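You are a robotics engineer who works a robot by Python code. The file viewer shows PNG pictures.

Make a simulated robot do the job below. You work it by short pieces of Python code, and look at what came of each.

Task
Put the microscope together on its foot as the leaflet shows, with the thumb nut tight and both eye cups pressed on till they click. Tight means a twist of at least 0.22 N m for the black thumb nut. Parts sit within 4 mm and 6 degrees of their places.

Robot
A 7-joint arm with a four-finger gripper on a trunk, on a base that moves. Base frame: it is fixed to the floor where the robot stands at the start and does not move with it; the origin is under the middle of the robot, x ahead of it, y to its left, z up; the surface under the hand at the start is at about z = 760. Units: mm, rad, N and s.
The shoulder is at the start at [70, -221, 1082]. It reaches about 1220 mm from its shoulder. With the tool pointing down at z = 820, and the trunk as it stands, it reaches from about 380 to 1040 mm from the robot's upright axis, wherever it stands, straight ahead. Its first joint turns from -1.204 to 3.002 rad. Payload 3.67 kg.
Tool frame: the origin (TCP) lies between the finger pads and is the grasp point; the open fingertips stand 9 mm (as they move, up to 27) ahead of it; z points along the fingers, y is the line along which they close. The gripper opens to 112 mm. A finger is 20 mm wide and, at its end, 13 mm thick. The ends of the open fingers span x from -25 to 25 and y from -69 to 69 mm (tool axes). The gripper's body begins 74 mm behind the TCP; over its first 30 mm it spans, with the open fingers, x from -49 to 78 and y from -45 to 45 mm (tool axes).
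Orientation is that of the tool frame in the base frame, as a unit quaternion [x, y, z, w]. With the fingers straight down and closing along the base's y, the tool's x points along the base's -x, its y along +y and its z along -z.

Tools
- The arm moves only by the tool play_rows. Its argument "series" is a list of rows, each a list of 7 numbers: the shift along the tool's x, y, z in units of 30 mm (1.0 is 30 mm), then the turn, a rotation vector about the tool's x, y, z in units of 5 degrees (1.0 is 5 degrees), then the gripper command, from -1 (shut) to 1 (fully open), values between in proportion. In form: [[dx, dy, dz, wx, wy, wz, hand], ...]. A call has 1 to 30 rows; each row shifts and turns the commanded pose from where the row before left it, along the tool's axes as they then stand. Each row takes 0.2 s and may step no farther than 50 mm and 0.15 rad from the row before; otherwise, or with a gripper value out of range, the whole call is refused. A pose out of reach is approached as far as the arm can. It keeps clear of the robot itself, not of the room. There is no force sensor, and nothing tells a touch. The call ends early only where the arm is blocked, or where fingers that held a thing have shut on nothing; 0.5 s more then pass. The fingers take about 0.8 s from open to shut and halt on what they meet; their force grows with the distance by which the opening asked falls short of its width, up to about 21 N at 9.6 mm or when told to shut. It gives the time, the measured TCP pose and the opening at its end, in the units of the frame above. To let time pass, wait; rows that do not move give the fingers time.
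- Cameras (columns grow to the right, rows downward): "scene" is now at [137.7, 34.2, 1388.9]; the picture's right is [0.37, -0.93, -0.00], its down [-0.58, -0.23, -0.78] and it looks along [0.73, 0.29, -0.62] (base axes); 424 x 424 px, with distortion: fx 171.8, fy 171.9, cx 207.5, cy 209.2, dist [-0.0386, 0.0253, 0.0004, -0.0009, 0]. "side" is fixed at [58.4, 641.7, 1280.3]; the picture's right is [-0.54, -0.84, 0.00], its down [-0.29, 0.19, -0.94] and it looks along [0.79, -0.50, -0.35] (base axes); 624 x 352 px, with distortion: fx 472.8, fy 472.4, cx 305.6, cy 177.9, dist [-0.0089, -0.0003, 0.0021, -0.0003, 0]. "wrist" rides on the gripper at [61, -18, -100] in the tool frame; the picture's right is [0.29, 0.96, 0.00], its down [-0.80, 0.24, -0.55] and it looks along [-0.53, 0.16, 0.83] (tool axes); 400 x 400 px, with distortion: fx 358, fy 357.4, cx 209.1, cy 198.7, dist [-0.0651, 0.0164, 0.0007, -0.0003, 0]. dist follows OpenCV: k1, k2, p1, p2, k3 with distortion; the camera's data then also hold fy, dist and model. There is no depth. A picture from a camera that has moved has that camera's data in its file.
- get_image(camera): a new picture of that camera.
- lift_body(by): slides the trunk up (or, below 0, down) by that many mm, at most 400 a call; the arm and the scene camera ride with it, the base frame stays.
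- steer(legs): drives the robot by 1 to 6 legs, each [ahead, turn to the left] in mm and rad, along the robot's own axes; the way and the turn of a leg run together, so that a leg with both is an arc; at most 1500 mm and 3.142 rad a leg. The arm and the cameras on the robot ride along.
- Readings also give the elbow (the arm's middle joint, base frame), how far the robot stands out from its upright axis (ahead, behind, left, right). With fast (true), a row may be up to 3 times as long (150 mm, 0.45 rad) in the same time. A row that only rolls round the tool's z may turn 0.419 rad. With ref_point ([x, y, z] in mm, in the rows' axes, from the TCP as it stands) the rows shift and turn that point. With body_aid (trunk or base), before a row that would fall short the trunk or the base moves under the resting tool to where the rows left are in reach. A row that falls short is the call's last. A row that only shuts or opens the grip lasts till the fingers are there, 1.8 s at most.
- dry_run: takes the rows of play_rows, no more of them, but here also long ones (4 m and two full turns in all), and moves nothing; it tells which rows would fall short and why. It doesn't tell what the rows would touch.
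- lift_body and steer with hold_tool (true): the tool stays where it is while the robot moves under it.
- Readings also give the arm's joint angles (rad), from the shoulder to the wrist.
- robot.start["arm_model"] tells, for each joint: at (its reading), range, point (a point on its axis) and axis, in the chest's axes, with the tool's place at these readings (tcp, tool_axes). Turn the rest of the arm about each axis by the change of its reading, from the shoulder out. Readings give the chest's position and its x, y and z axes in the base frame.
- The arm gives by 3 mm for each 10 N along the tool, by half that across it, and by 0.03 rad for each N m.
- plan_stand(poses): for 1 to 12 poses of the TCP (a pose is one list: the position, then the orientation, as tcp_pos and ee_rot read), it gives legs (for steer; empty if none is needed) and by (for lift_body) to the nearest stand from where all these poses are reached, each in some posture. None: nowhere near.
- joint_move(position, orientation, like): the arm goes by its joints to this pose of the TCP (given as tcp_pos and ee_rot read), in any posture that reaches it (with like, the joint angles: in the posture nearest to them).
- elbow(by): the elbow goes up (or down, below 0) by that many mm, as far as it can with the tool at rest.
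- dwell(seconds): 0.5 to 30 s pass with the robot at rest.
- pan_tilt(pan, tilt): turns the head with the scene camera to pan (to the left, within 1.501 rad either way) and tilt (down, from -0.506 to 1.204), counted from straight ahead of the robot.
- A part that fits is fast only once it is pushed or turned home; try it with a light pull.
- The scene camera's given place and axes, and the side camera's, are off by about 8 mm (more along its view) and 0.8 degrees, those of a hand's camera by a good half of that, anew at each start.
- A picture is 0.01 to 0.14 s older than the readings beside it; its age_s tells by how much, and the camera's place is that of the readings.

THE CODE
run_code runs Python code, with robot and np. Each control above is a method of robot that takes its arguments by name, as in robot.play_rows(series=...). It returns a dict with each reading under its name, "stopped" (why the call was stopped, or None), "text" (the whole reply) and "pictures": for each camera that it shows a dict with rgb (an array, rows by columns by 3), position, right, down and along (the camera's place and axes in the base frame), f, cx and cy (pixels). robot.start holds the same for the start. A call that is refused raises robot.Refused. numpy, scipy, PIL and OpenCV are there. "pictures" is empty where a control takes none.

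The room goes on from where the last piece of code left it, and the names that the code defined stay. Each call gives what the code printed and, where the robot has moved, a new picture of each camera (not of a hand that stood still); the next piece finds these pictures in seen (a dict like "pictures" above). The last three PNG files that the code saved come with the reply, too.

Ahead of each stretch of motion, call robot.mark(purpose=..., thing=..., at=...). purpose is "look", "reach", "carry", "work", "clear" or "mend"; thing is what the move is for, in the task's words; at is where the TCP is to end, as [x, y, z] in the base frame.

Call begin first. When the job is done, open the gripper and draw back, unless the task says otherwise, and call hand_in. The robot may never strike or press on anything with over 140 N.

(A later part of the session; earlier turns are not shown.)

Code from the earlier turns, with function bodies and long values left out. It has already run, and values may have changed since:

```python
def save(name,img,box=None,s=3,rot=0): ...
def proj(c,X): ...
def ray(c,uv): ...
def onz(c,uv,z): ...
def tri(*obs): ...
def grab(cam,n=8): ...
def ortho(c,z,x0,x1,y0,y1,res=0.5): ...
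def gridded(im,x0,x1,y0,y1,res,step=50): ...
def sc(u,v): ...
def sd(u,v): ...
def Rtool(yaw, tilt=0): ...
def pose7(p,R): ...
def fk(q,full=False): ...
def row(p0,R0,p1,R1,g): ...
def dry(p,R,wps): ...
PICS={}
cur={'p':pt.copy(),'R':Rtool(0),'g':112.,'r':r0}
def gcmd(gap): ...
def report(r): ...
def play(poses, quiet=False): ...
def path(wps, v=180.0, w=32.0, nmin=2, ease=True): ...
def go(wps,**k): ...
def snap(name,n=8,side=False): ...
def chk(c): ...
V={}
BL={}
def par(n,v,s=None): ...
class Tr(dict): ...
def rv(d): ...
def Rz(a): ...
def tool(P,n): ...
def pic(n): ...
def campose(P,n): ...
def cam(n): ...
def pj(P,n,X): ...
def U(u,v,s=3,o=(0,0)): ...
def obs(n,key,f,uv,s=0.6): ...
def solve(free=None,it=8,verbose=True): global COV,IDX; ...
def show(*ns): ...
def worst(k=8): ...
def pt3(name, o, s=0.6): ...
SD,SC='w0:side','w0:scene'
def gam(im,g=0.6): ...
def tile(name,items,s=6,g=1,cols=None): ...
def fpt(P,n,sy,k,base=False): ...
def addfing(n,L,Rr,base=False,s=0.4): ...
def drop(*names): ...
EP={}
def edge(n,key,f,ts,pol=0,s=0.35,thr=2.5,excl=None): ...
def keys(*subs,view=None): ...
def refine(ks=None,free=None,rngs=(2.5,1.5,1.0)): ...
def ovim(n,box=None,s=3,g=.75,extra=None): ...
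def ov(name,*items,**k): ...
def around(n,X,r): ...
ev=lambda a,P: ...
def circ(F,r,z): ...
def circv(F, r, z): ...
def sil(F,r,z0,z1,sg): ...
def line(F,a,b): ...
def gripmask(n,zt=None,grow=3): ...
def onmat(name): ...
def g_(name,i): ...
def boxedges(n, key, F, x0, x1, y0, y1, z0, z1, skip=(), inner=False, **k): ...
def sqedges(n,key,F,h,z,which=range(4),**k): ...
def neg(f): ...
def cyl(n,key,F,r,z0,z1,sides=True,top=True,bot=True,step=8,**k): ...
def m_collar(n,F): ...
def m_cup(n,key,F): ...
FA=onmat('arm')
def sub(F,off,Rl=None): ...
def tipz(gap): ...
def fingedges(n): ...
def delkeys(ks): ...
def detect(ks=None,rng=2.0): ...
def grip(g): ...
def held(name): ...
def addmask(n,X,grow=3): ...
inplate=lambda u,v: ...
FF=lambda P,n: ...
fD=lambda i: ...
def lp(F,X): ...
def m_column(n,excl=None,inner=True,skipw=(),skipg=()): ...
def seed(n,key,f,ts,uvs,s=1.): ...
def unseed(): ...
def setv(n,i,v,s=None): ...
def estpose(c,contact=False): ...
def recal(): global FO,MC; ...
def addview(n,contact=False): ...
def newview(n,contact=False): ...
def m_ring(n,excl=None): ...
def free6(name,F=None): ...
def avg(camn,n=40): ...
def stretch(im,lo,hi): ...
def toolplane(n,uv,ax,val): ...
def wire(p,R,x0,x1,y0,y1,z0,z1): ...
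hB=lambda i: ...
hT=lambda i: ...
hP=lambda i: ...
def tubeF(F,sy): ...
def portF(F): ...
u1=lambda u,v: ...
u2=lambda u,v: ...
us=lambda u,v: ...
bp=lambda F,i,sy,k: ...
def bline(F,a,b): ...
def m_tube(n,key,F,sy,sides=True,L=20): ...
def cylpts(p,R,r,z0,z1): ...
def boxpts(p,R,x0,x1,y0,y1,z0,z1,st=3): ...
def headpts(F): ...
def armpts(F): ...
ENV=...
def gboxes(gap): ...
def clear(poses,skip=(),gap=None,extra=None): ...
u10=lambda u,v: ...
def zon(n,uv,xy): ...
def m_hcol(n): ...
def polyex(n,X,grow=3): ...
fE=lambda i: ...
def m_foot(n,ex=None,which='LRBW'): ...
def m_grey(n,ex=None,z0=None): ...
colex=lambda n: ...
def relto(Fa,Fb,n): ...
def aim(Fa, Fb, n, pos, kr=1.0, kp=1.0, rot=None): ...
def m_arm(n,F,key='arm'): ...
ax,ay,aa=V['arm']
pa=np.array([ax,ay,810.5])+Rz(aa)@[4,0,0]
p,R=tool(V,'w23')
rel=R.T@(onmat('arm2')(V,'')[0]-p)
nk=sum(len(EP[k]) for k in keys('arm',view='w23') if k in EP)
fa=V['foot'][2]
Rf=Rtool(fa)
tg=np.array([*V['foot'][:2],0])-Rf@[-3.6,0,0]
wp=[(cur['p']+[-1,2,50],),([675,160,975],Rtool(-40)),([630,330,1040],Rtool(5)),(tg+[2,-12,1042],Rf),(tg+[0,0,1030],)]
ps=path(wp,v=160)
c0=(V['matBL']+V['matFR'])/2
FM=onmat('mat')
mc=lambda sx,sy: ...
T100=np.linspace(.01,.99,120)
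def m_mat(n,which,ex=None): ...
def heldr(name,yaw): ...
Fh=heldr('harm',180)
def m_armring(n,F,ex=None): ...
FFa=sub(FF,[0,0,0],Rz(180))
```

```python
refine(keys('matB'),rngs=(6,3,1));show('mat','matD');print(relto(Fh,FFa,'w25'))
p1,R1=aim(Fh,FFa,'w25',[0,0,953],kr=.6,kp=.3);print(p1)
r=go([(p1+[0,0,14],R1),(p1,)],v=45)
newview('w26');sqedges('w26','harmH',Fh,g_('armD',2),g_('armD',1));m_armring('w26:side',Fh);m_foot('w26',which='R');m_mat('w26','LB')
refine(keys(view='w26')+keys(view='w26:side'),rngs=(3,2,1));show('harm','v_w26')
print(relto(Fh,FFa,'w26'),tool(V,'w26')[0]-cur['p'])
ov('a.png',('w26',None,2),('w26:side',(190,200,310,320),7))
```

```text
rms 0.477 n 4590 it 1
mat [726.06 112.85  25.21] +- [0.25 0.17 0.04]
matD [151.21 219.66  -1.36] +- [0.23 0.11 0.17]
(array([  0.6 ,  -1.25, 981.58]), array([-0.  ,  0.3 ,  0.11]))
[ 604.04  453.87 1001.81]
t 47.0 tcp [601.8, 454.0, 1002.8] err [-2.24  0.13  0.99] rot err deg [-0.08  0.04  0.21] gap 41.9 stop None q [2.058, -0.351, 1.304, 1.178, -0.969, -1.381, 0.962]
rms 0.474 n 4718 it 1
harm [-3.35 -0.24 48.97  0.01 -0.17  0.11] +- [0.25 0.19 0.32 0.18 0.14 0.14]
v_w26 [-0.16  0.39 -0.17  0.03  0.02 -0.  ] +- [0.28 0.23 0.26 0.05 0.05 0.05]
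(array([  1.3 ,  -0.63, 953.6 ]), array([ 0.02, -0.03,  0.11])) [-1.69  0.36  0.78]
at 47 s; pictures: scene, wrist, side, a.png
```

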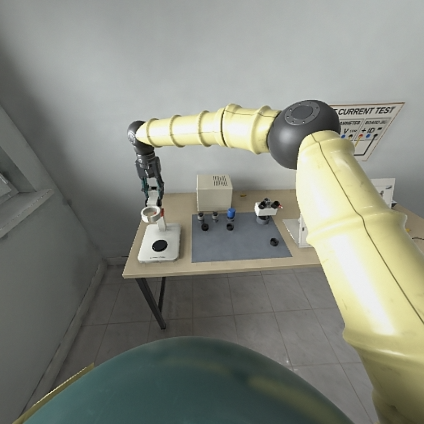

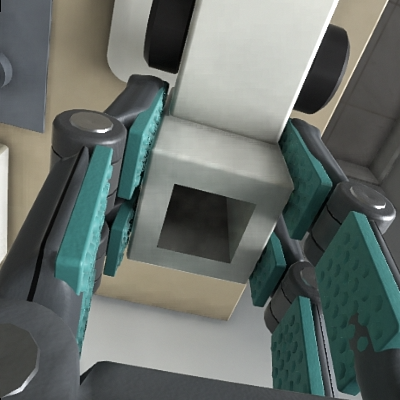

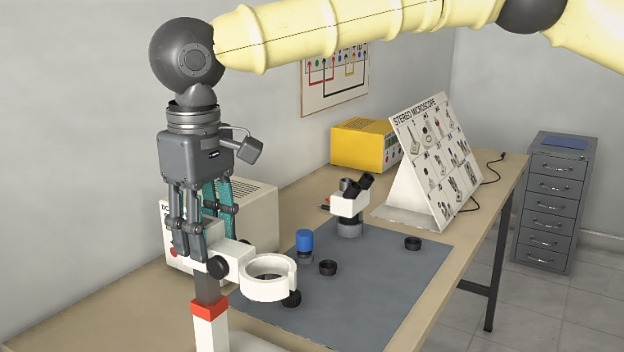

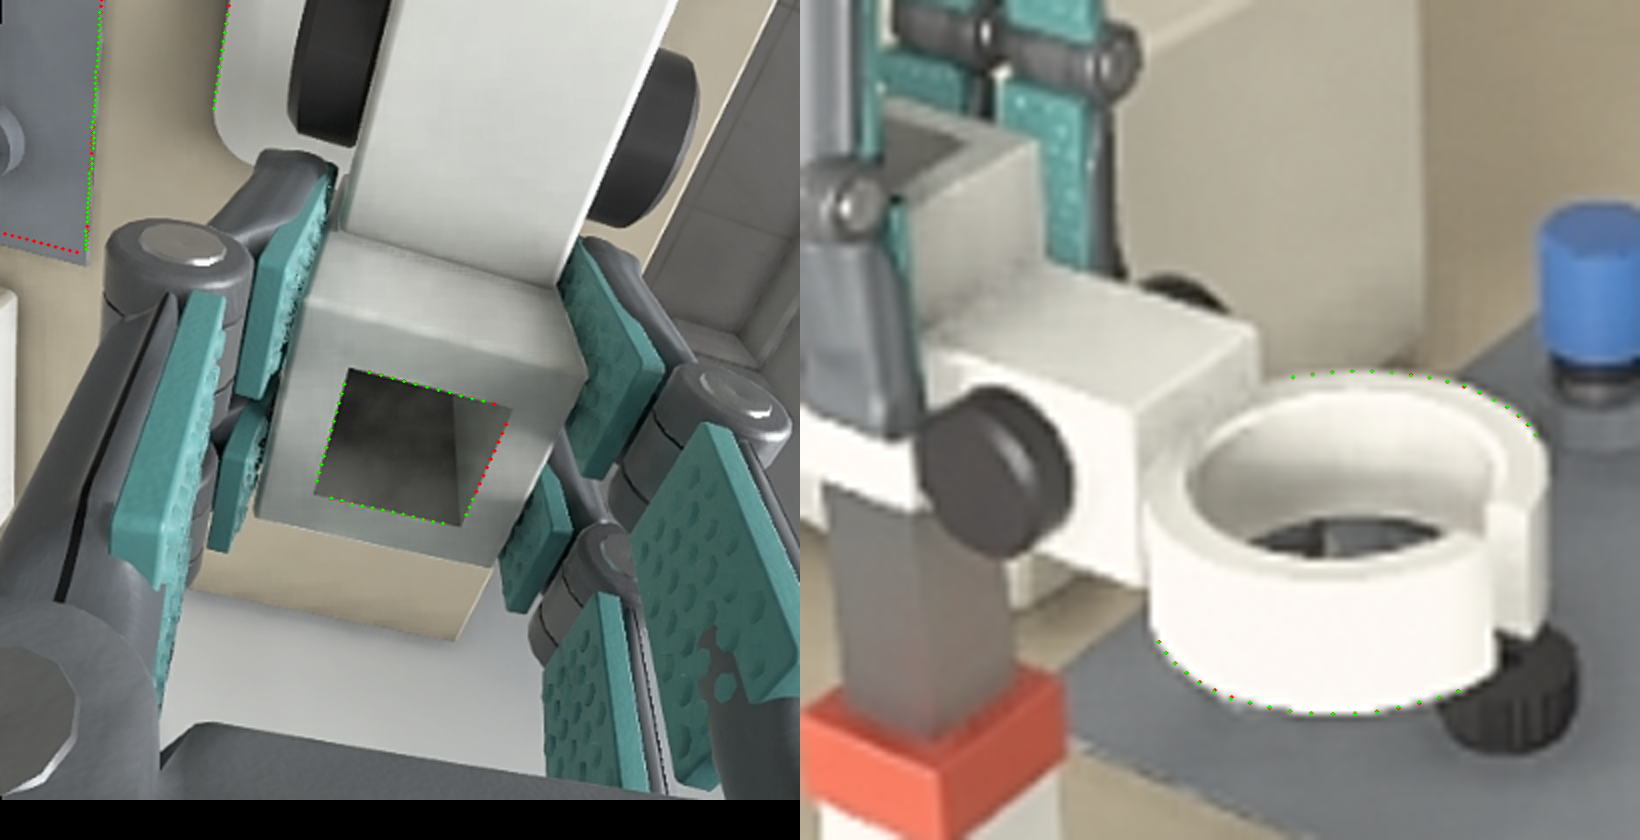

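```python
V['matD'][0]+=3.6;V['mat'][:2]+=Rz(25.2)[:2,0]*3.6
refine(keys('matB'),rngs=(4,2,1));show('mat','matD','zm');print(relto(Fh,FFa,'w26'))
p1,R1=aim(Fh,FFa,'w26',[0,0,951.5],kr=.5,kp=.6);print(p1)
r=go([(p1,R1),(p1+[0,0,-18],)],v=22)
newview('w27',True);sqedges('w27','harmH',Fh,g_('armD',2),g_('armD',1));m_armring('w27:side',Fh);m_foot('w27',which='R');m_mat('w27','LB')
refine(keys(view='w27')+keys(view='w27:side'),['v_w27'],rngs=(3,2,1))
print(relto(Fh,FFa,'w27'),tool(V,'w27')[0]-cur['p'])
ov('a.png',('w27',None,2),('w27:side',(190,220,310,340),7))
```

```text
rms 0.472 n 4803 it 0
mat [729.47 114.45  25.23] +- [0.16 0.15 0.03]
matD [155.02 219.61  -1.32] +- [0.13 0.1  0.16]
zm [761.77] +- [0.35]
(array([  1.17,  -0.62, 953.66]), array([ 0.04, -0.01,  0.11]))
[604.74 453.98 999.99]
t 48.4 tcp [603.6, 454.2, 982.1] err [-1.14  0.22  0.11] rot err deg [-0.22  0.01  0.27] gap 41.9 stop None q [2.032, -0.354, 1.293, 1.185, -0.99, -1.365, 0.97]
rms 0.422 n 140 it 1
(array([  0.02,  -0.19, 933.15]), array([ 0.13, -0.11,  0.07])) [-1.01  0.55  0.16]
at 48 s; pictures: scene, wrist, side, a.png
```

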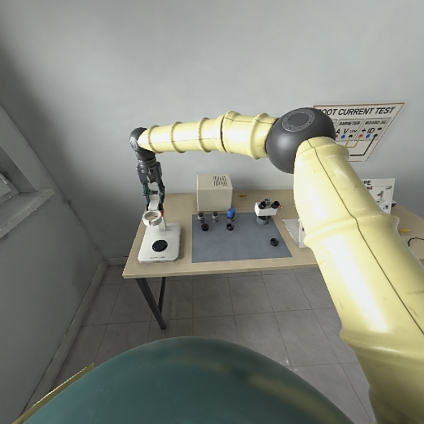

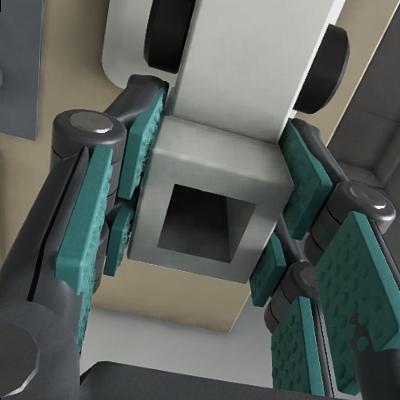

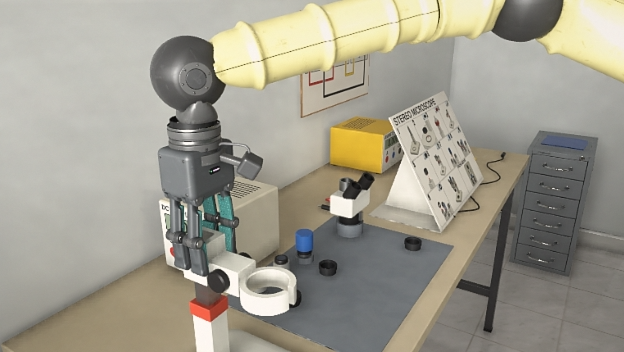

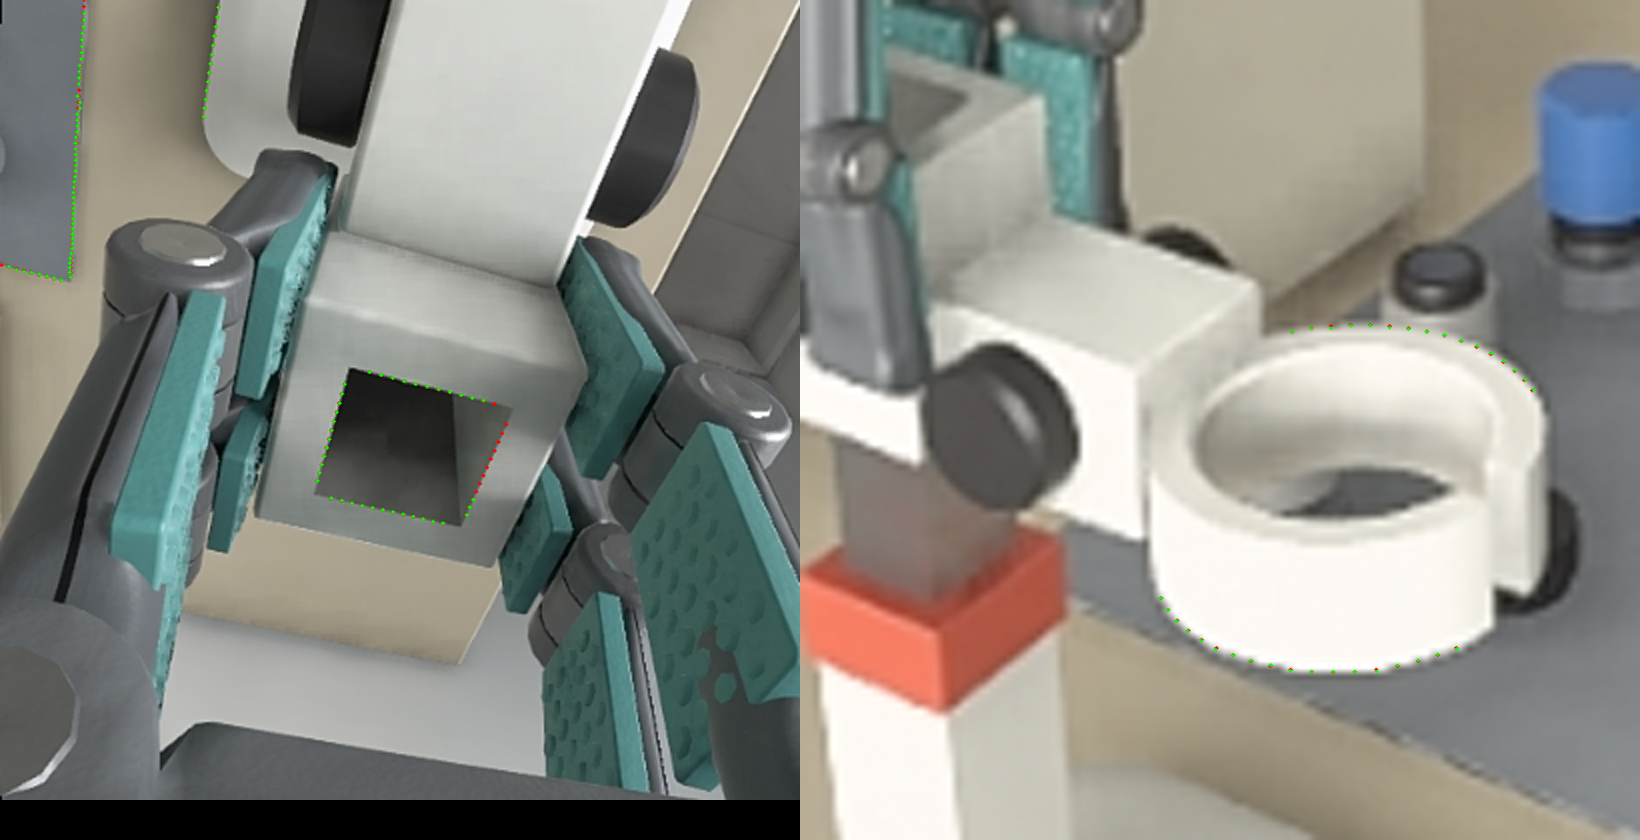

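```python
x,y=cur['p'][:2]+[-.3,.1]
r=go([([x,y,948],),([x,y,941],)],v=38)
newview('w28',True);sqedges('w28','harmH',Fh,g_('armD',2),g_('armD',1));m_armring('w28:side',Fh);m_foot('w28',which='R');m_mat('w28','LB');edge('w28','stud',circv(FF,g_('studD',0),fD(10)),np.arange(0,360,15))
refine(keys(view='w28')+keys(view='w28:side'),['v_w28'],rngs=(3,2,1))
print(relto(Fh,FFa,'w28'),tool(V,'w28')[0]-cur['p'])
ov('a.png',('w28',None,2),('w28:side',(190,232,310,352),7))
tile('b.png',[(PICS['w3']['rgb'],(138,322,190,374)),(PICS['w25']['side']['rgb'],(270,278,312,320))],16,.45)
tile('c.png',[(PICS['w21']['rgb'],(170,290,240,390))],11,.8)
```

```text
t 50.0 tcp [602.5, 453.9, 943.4] err [-1.94 -0.18  2.4 ] rot err deg [-0.1   0.03  0.27] gap 41.9 stop None q [1.995, -0.361, 1.258, 1.204, -1.012, -1.318, 0.983]
rms 0.63 n 155 it 2
(array([ -0.26,  -0.08, 894.09]), array([ 0.08, -0.09,  0.04])) [-0.4   0.43  2.09]
at 50 s; pictures: scene, wrist, side, a.png, b.png, c.png
```

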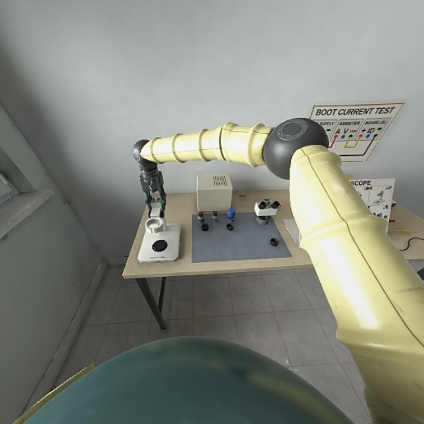

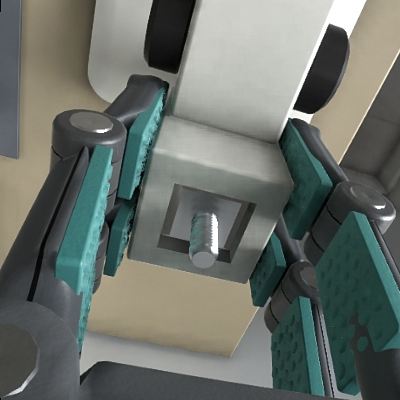

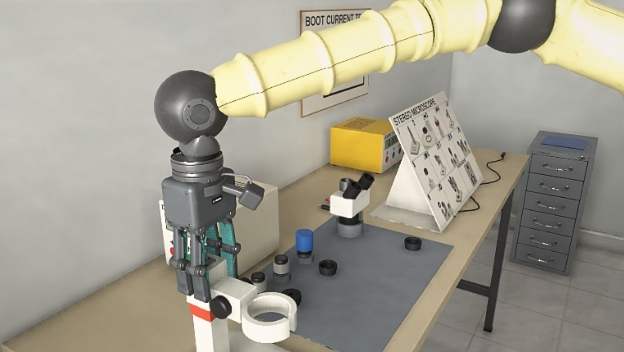

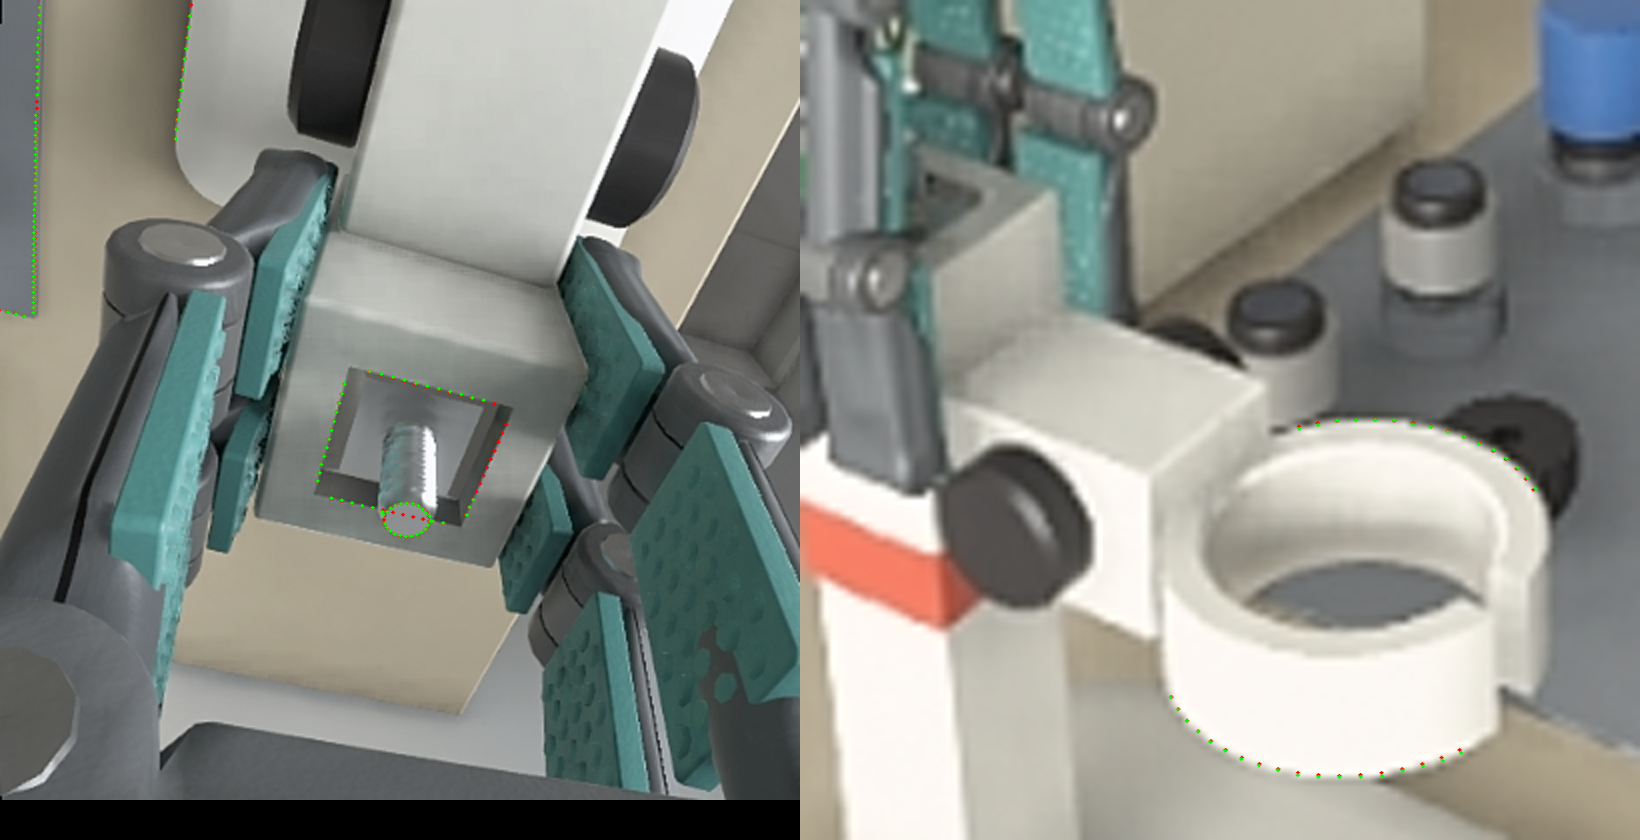

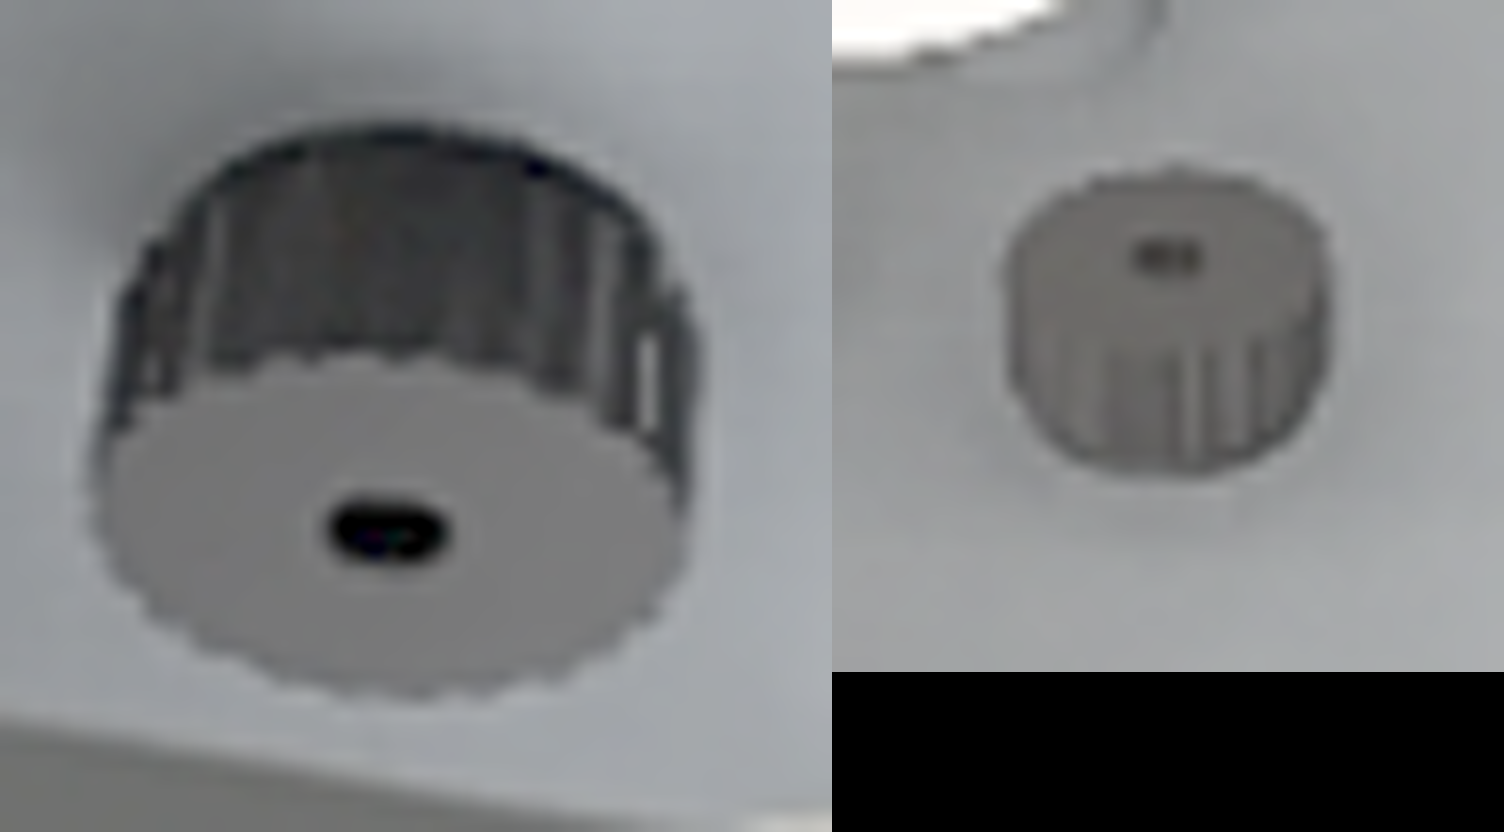

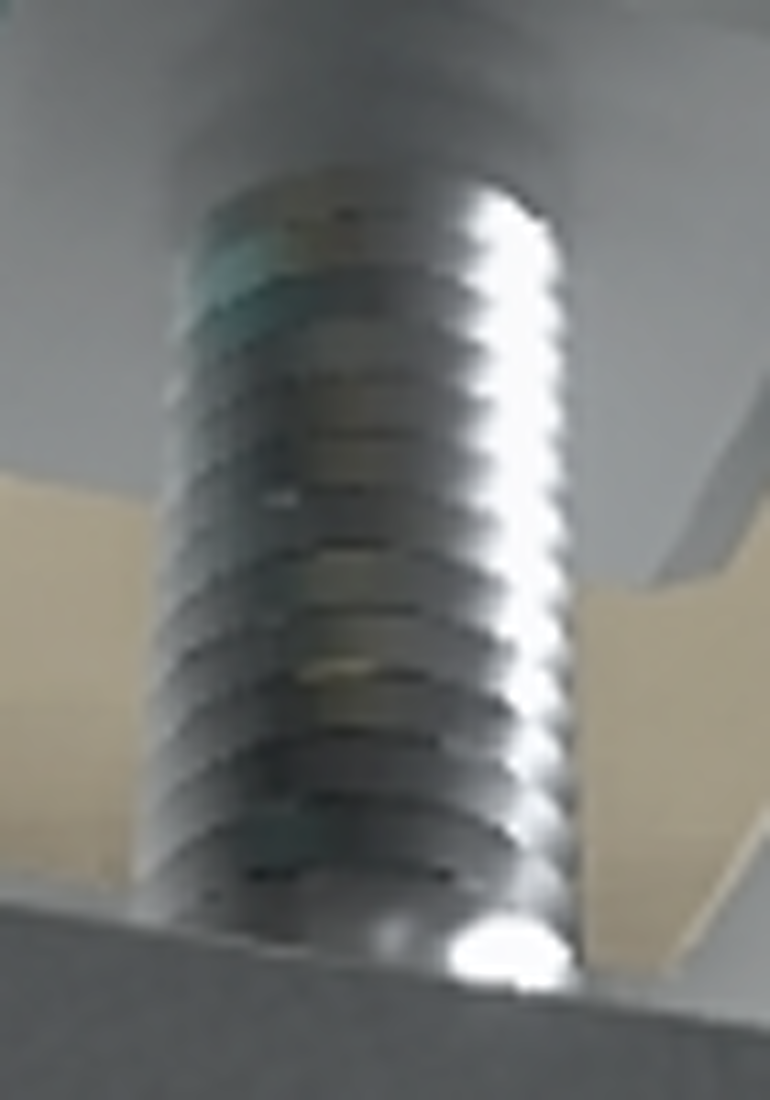

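```python
delkeys(keys('harmH',view='w28')+keys('aRt',view='w28:side'))
par('nut',V['nutC'][:2]);par('nutD',[18,18,16.5,3.7],2)
def m_nut(n,F,key='nut',bot=True,hole=True,ex=None):
    edge(n,key+'T',circv(F,g_('nutD',0),g_('nutD',1)),np.arange(90,271,5),s=.6,excl=ex)
    if bot: edge(n,key+'B',circv(F,g_('nutD',2),0),np.arange(-40,41,5),s=.6,excl=ex)
    if hole: edge(n,key+'H',circv(F,g_('nutD',3),g_('nutD',1)),np.arange(0,360,15),thr=1.5,excl=ex)
m_nut('w3',onmat('nut'));m_nut(SD,onmat('nut'),hole=False);m_nut('w9',onmat('nut'),bot=False,hole=False,ex=inplate)
refine(keys('nut'),rngs=(2,1));show('nut','nutD','foot');print(relto(Fh,FFa,'w28'))
FAf=sub(FF,[0,0,894],Rz(180));ENV['arm']=armpts(FAf)
nx,ny=V['nut']
for yaw in (30,70,100,120,140,160,180,210): print(yaw,clear([(np.array([nx,ny,z]),Rtool(yaw),48) for z in np.arange(793,900,10)],skip=('nut',)))
pc=np.array([*V['foot'][:2],995.])
for y0 in (230,240,250):
    print(y0,dry(cur['p'],cur['R'],[(cur['p']+[0,0,70],Rf),([nx,ny,900],Rtool(100)),([nx,ny,793],Rtool(110)),([nx,ny,950],Rtool(150)),(pc+[0,0,30],Rtool(y0)),(pc,Rtool(y0))]))
print(dry(cur['p'],cur['R'],[(pc,Rf),(pc,Rtool(130)),(pc,Rtool(240)),(pc,Rtool(130)),(pc,Rtool(20)),(pc,Rtool(-60)),(pc,Rtool(-80))]))
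```

```text
rms 0.465 n 5179 it 3
nut [699.57 268.95] +- [0.21 0.29]
nutD [18.31 17.62 17.28  3.96] +- [0.18 0.23 0.31 0.13]
foot [606.69 455.31  25.29] +- [0.18 0.16 0.05]
(array([ -0.23,  -0.07, 894.19]), array([ 0.08, -0.05,  0.03]))
30 {'ep1': (19.8, 1, 12), 'ep2': (15.6, 1, 7)}
70 {'ep1': (12.6, 1, 7), 'ep2': (20.7, 0, 8)}
100 {'ep1': (0.0, 0, 7), 'ep2': (13.3, 1, 7)}
120 {'ep1': (0.3, 0, 7), 'ep2': (18.9, 1, 7)}
140 {'ep1': (1.2, 0, 7), 'ep2': (32.8, 1, 7)}
160 {'ep1': (0.0, 0, 7)}
180 {'ep1': (3.0, 0, 7), 'ep2': (34.8, 0, 12), 'psu': (37.9, 0, 2)}
210 {'ep1': (19.8, 1, 7), 'ep2': (15.6, 1, 12)}
230 every row is in reach
240 every row is in reach
250 every row is in reach
every row is in reach
at 50 s; pictures: scene, wrist, side
```

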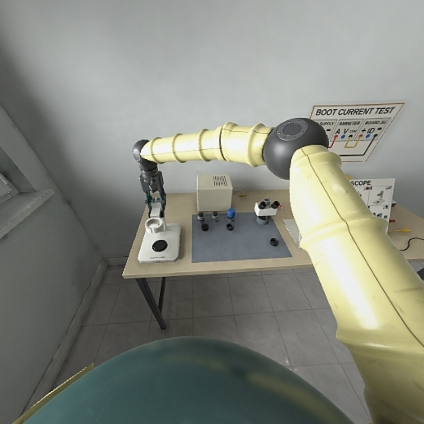

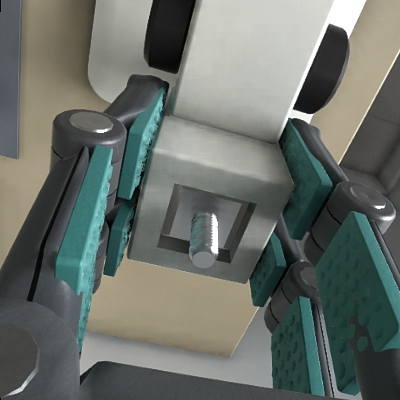

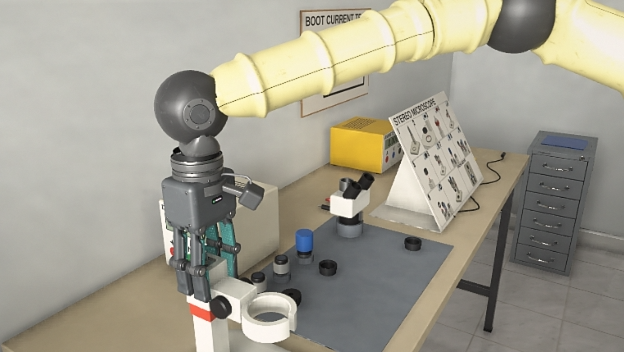

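```python
robot.mark(purpose='clear',thing='white focus arm',at=[607,445,1012])
r=grip(54)
Rn=Rtool(65);pn=np.array([nx,ny,793.])
wp=[(cur['p']+[0,0,45],None,54),(cur['p']+[3,-8,70],None,54),([660,350,985],Rtool(45),52),(pn+[-3,6,100],Rtool(62),50),(pn+[0,0,42],Rn,50)]
ps=path(wp);print(len(ps),clear(ps))
robot.mark(purpose='reach',thing='black thumb nut',at=[float(x) for x in pn])
r=play(ps)
newview('w29');fingedges('w29');par('nut2',V['nut']);m_nut('w29',onmat('nut2'))
refine(keys(view='w29'),['nut2','v_w29','f_w29'],rngs=(4,2,1));show('nut2','nut');print(tool(V,'w29')[0]-cur['p'])
ov('a.png','w29');tile('b.png',[(PICS['w29']['side']['rgb'],(175,240,305,352))],9,1.3)
```

```text
t 50.6 tcp [604.4, 455.5, 941.8] err [-0.04  1.42  0.8 ] rot err deg [-0.1   0.03  0.27] gap 54.0 stop None q [1.995, -0.361, 1.257, 1.204, -1.012, -1.316, 0.983]
12 {'arm': (6.2, 0, 11), 'ep1': (18.0, 11, 6), 'ep2': (28.2, 11, 6), 'nut': (29.6, 11, 6), 'col': (35.1, 0, 11), 'column': (10.5, 3, 11)}
t 53.4 tcp [700.6, 268.7, 838.1] err [ 1.03 -0.25  3.1 ] rot err deg [-0.03  0.25 -0.07] gap 50.6 stop None q [1.833, -0.028, 1.199, 1.443, -1.243, -1.246, 0.234]
rms 0.834 n 123 it 3
nut2 [700.11 269.25] +- [0.38 0.4 ]
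nut [699.57 268.95] +- 
[ 1.07 -0.34  2.34]
at 53 s; pictures: scene, wrist, side, a.png, b.png
```

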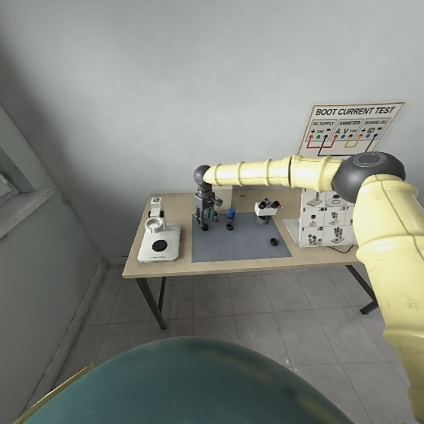

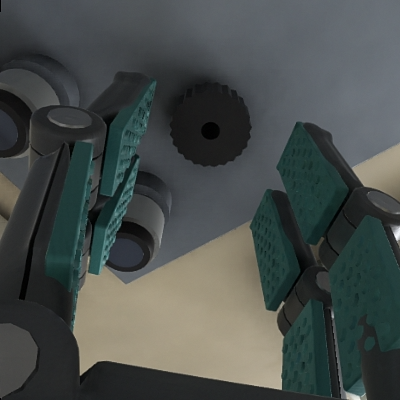

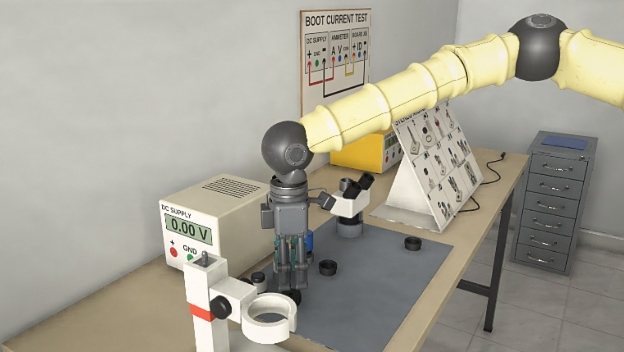

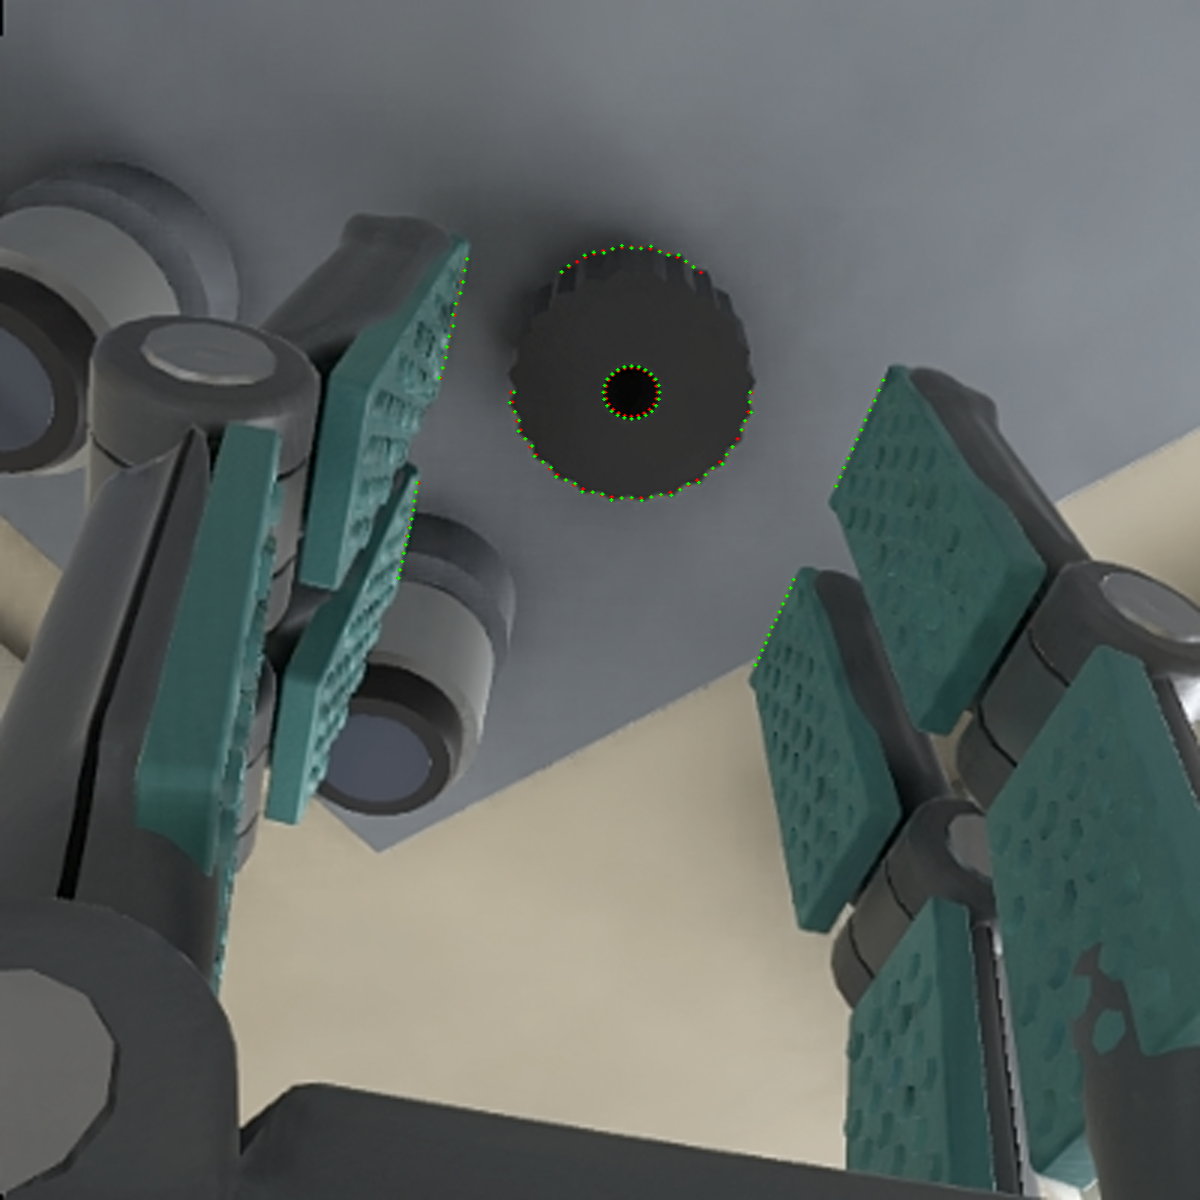

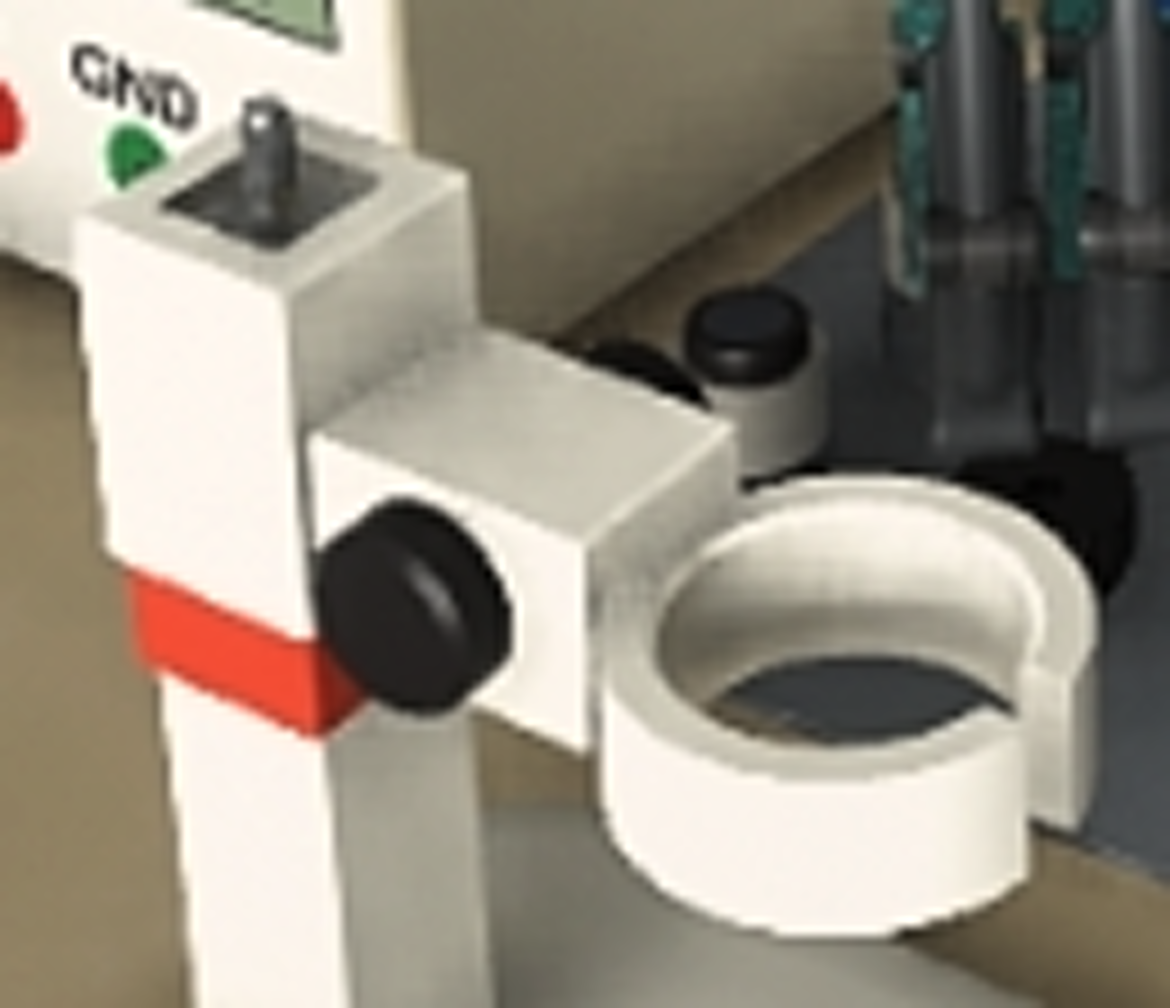

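```python
drop('nut2');m_nut('w29',onmat('nut'));m_mat('w29','L');refine(keys(view='w29'),rngs=(2,1));e=tool(V,'w29')[0]-cur['p'];print(e);show('nut','nutD')
tg=np.array([*V['nut'],792.6])-.6*e
r=go([(tg,)],v=65)
newview('w30');par('nut2',V['nut']);m_nut('w30',onmat('nut2'));m_mat('w30','L')
refine(keys(view='w30'),['nut2','v_w30'],rngs=(4,2,1));show('nut2');p,R=tool(V,'w30');rel=R.T@(onmat('nut2')(V,'')[0]-p);print(p-cur['p'],rel)
nk=sum(len(EP[k]) for k in keys('nut',view='w30') if k in EP);print(nk)
ov('a.png','w30')
if abs(rel[:2]).max()<1.5 and nk>40:
    r=grip(22);newview('w31');save('b.png',gam(PICS['w31']['rgb'],.6))
```

```text
rms 0.467 n 5348 it 2
[ 0.76 -0.69  2.3 ]
nut [699.74 268.94] +- [0.18 0.23]
nutD [18.29 17.6  17.45  4.25] +- [0.1  0.22 0.14 0.05]
t 54.9 tcp [698.0, 270.5, 793.3] err [-1.28  1.15  2.08] rot err deg [-0.12  0.19 -0.07] gap 50.6 stop None q [1.787, -0.042, 1.164, 1.438, -1.279, -1.203, 0.248]
rms 0.536 n 98 it 2
nut2 [700.2  268.86] +- [0.36 0.21]
[-0.79  0.26  1.3 ] [-0.18 -1.9  30.63]
68
at 55 s; pictures: scene, wrist, side, a.png
```

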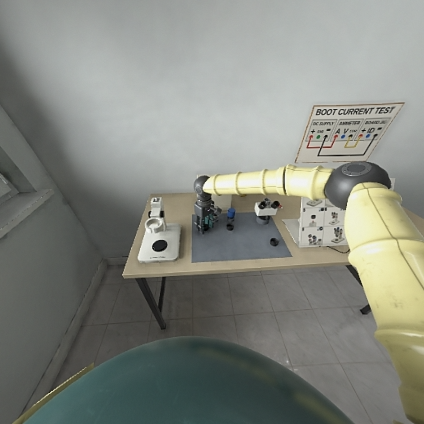

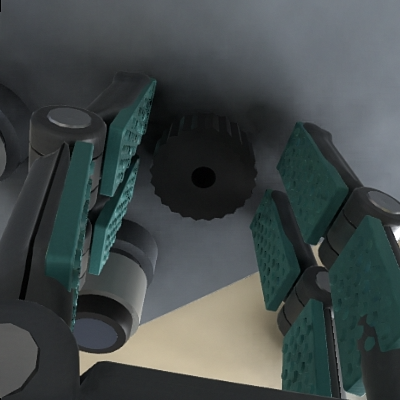

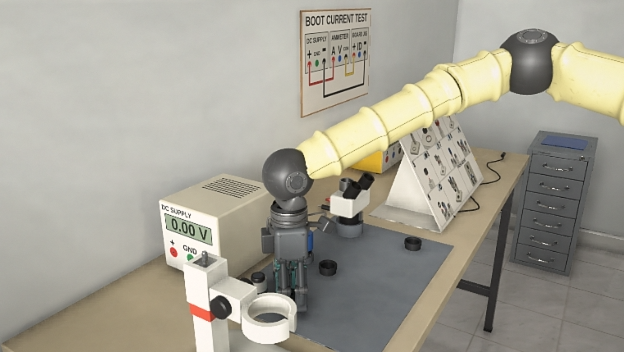

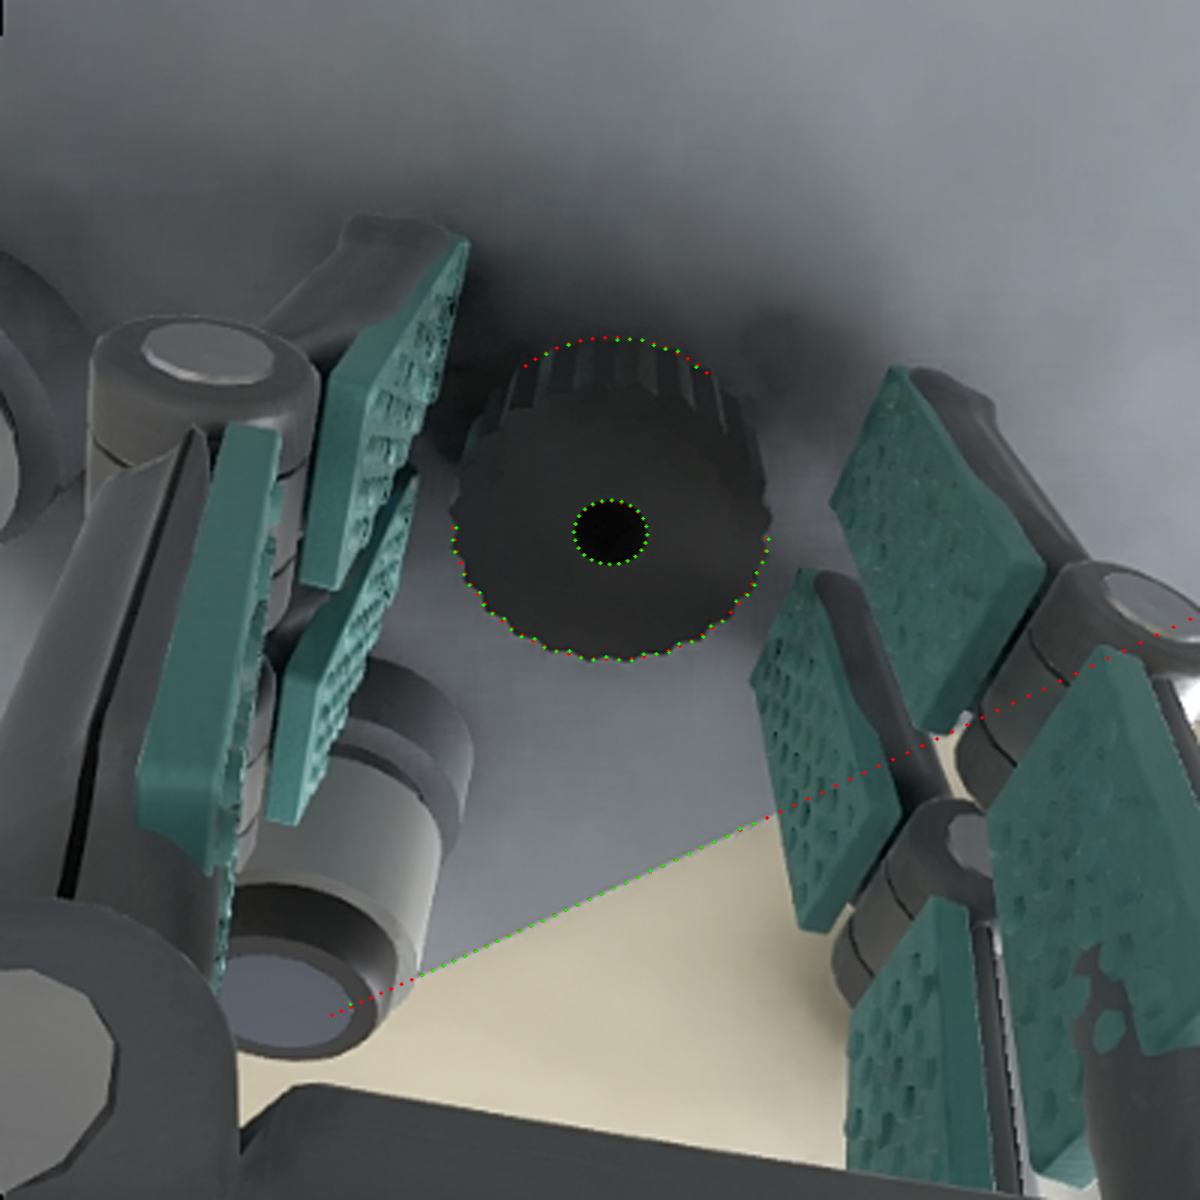

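```python
drop('nut2')
r=grip(22);newview('w31')
assert 31<r['finger_gap']<39
fx,fy=V['foot'][:2];tg=np.array([fx,fy,0.])
wp=[(cur['p']+[-2,-2,55],Rtool(75)),([680,300,960],Rtool(120)),([635,400,1025],Rtool(170)),(tg+[1,-4,1024],Rtool(198)),(tg+[0,0,1008],Rtool(205))]
ps=path(wp,v=160,w=41);print(len(ps),clear(ps,skip=('nut',),gap=36,extra=[(-19,19,-19,19,12,31)]))
robot.mark(purpose='carry',thing='black thumb nut',at=[float(fx),float(fy),990])
r=play(ps)
newview('w32');save('a.png',gam(PICS['w32']['rgb'],.7));tile('b.png',[(PICS['w32']['side']['rgb'],(165,200,245,330))],9,.8);print(r['text'])
```

```text
t 55.4 tcp [698.2, 270.4, 792.8] err [-1.08  1.05  1.58] rot err deg [-0.12  0.19 -0.07] gap 36.6 stop None q [1.787, -0.044, 1.164, 1.438, -1.279, -1.203, 0.248]
19 {'arm': (23.5, 18, 16), 'ep1': (14.7, 0, 7), 'ep2': (26.9, 0, 7), 'column': (7.0, 18, 16)}
t 59.6 tcp [604.9, 455.3, 1009.3] err [-1.77 -0.02  1.3 ] rot err deg [-0.16  0.2   0.18] gap 36.6 stop None q [1.852, -0.328, 1.559, 1.161, -1.285, -1.583, -2.093]
t: 59.6
tcp_pos: [604.9, 455.3, 1009.3]
ee_rot: [0.976, 0.218, -0.002, 0.001]
finger_gap: 36.6
joint angles: [1.852, -0.328, 1.559, 1.161, -1.285, -1.583, -2.093]
elbow: [531.7, -18.2, 1217.1]
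joints allow a turn about the tool's z of: [2.967, -0.873]
trunk travel left (down, up): [-530.0, 310.0]
robot x, y, heading: [1.3, -0.7, -0.006]
stands out: [677.0, 280.0, 523.0, 307.0]
chest position: [0.9, 0.4, 1081.1]
chest axes: [[1.0, 0.0, -0.0004], [0.0, 1.0, 0.0], [0.0004, 0.0, 1.0]]
head pan, tilt: [0.377, 0.674]
at 60 s; pictures: scene, wrist, side, a.png, b.png
```

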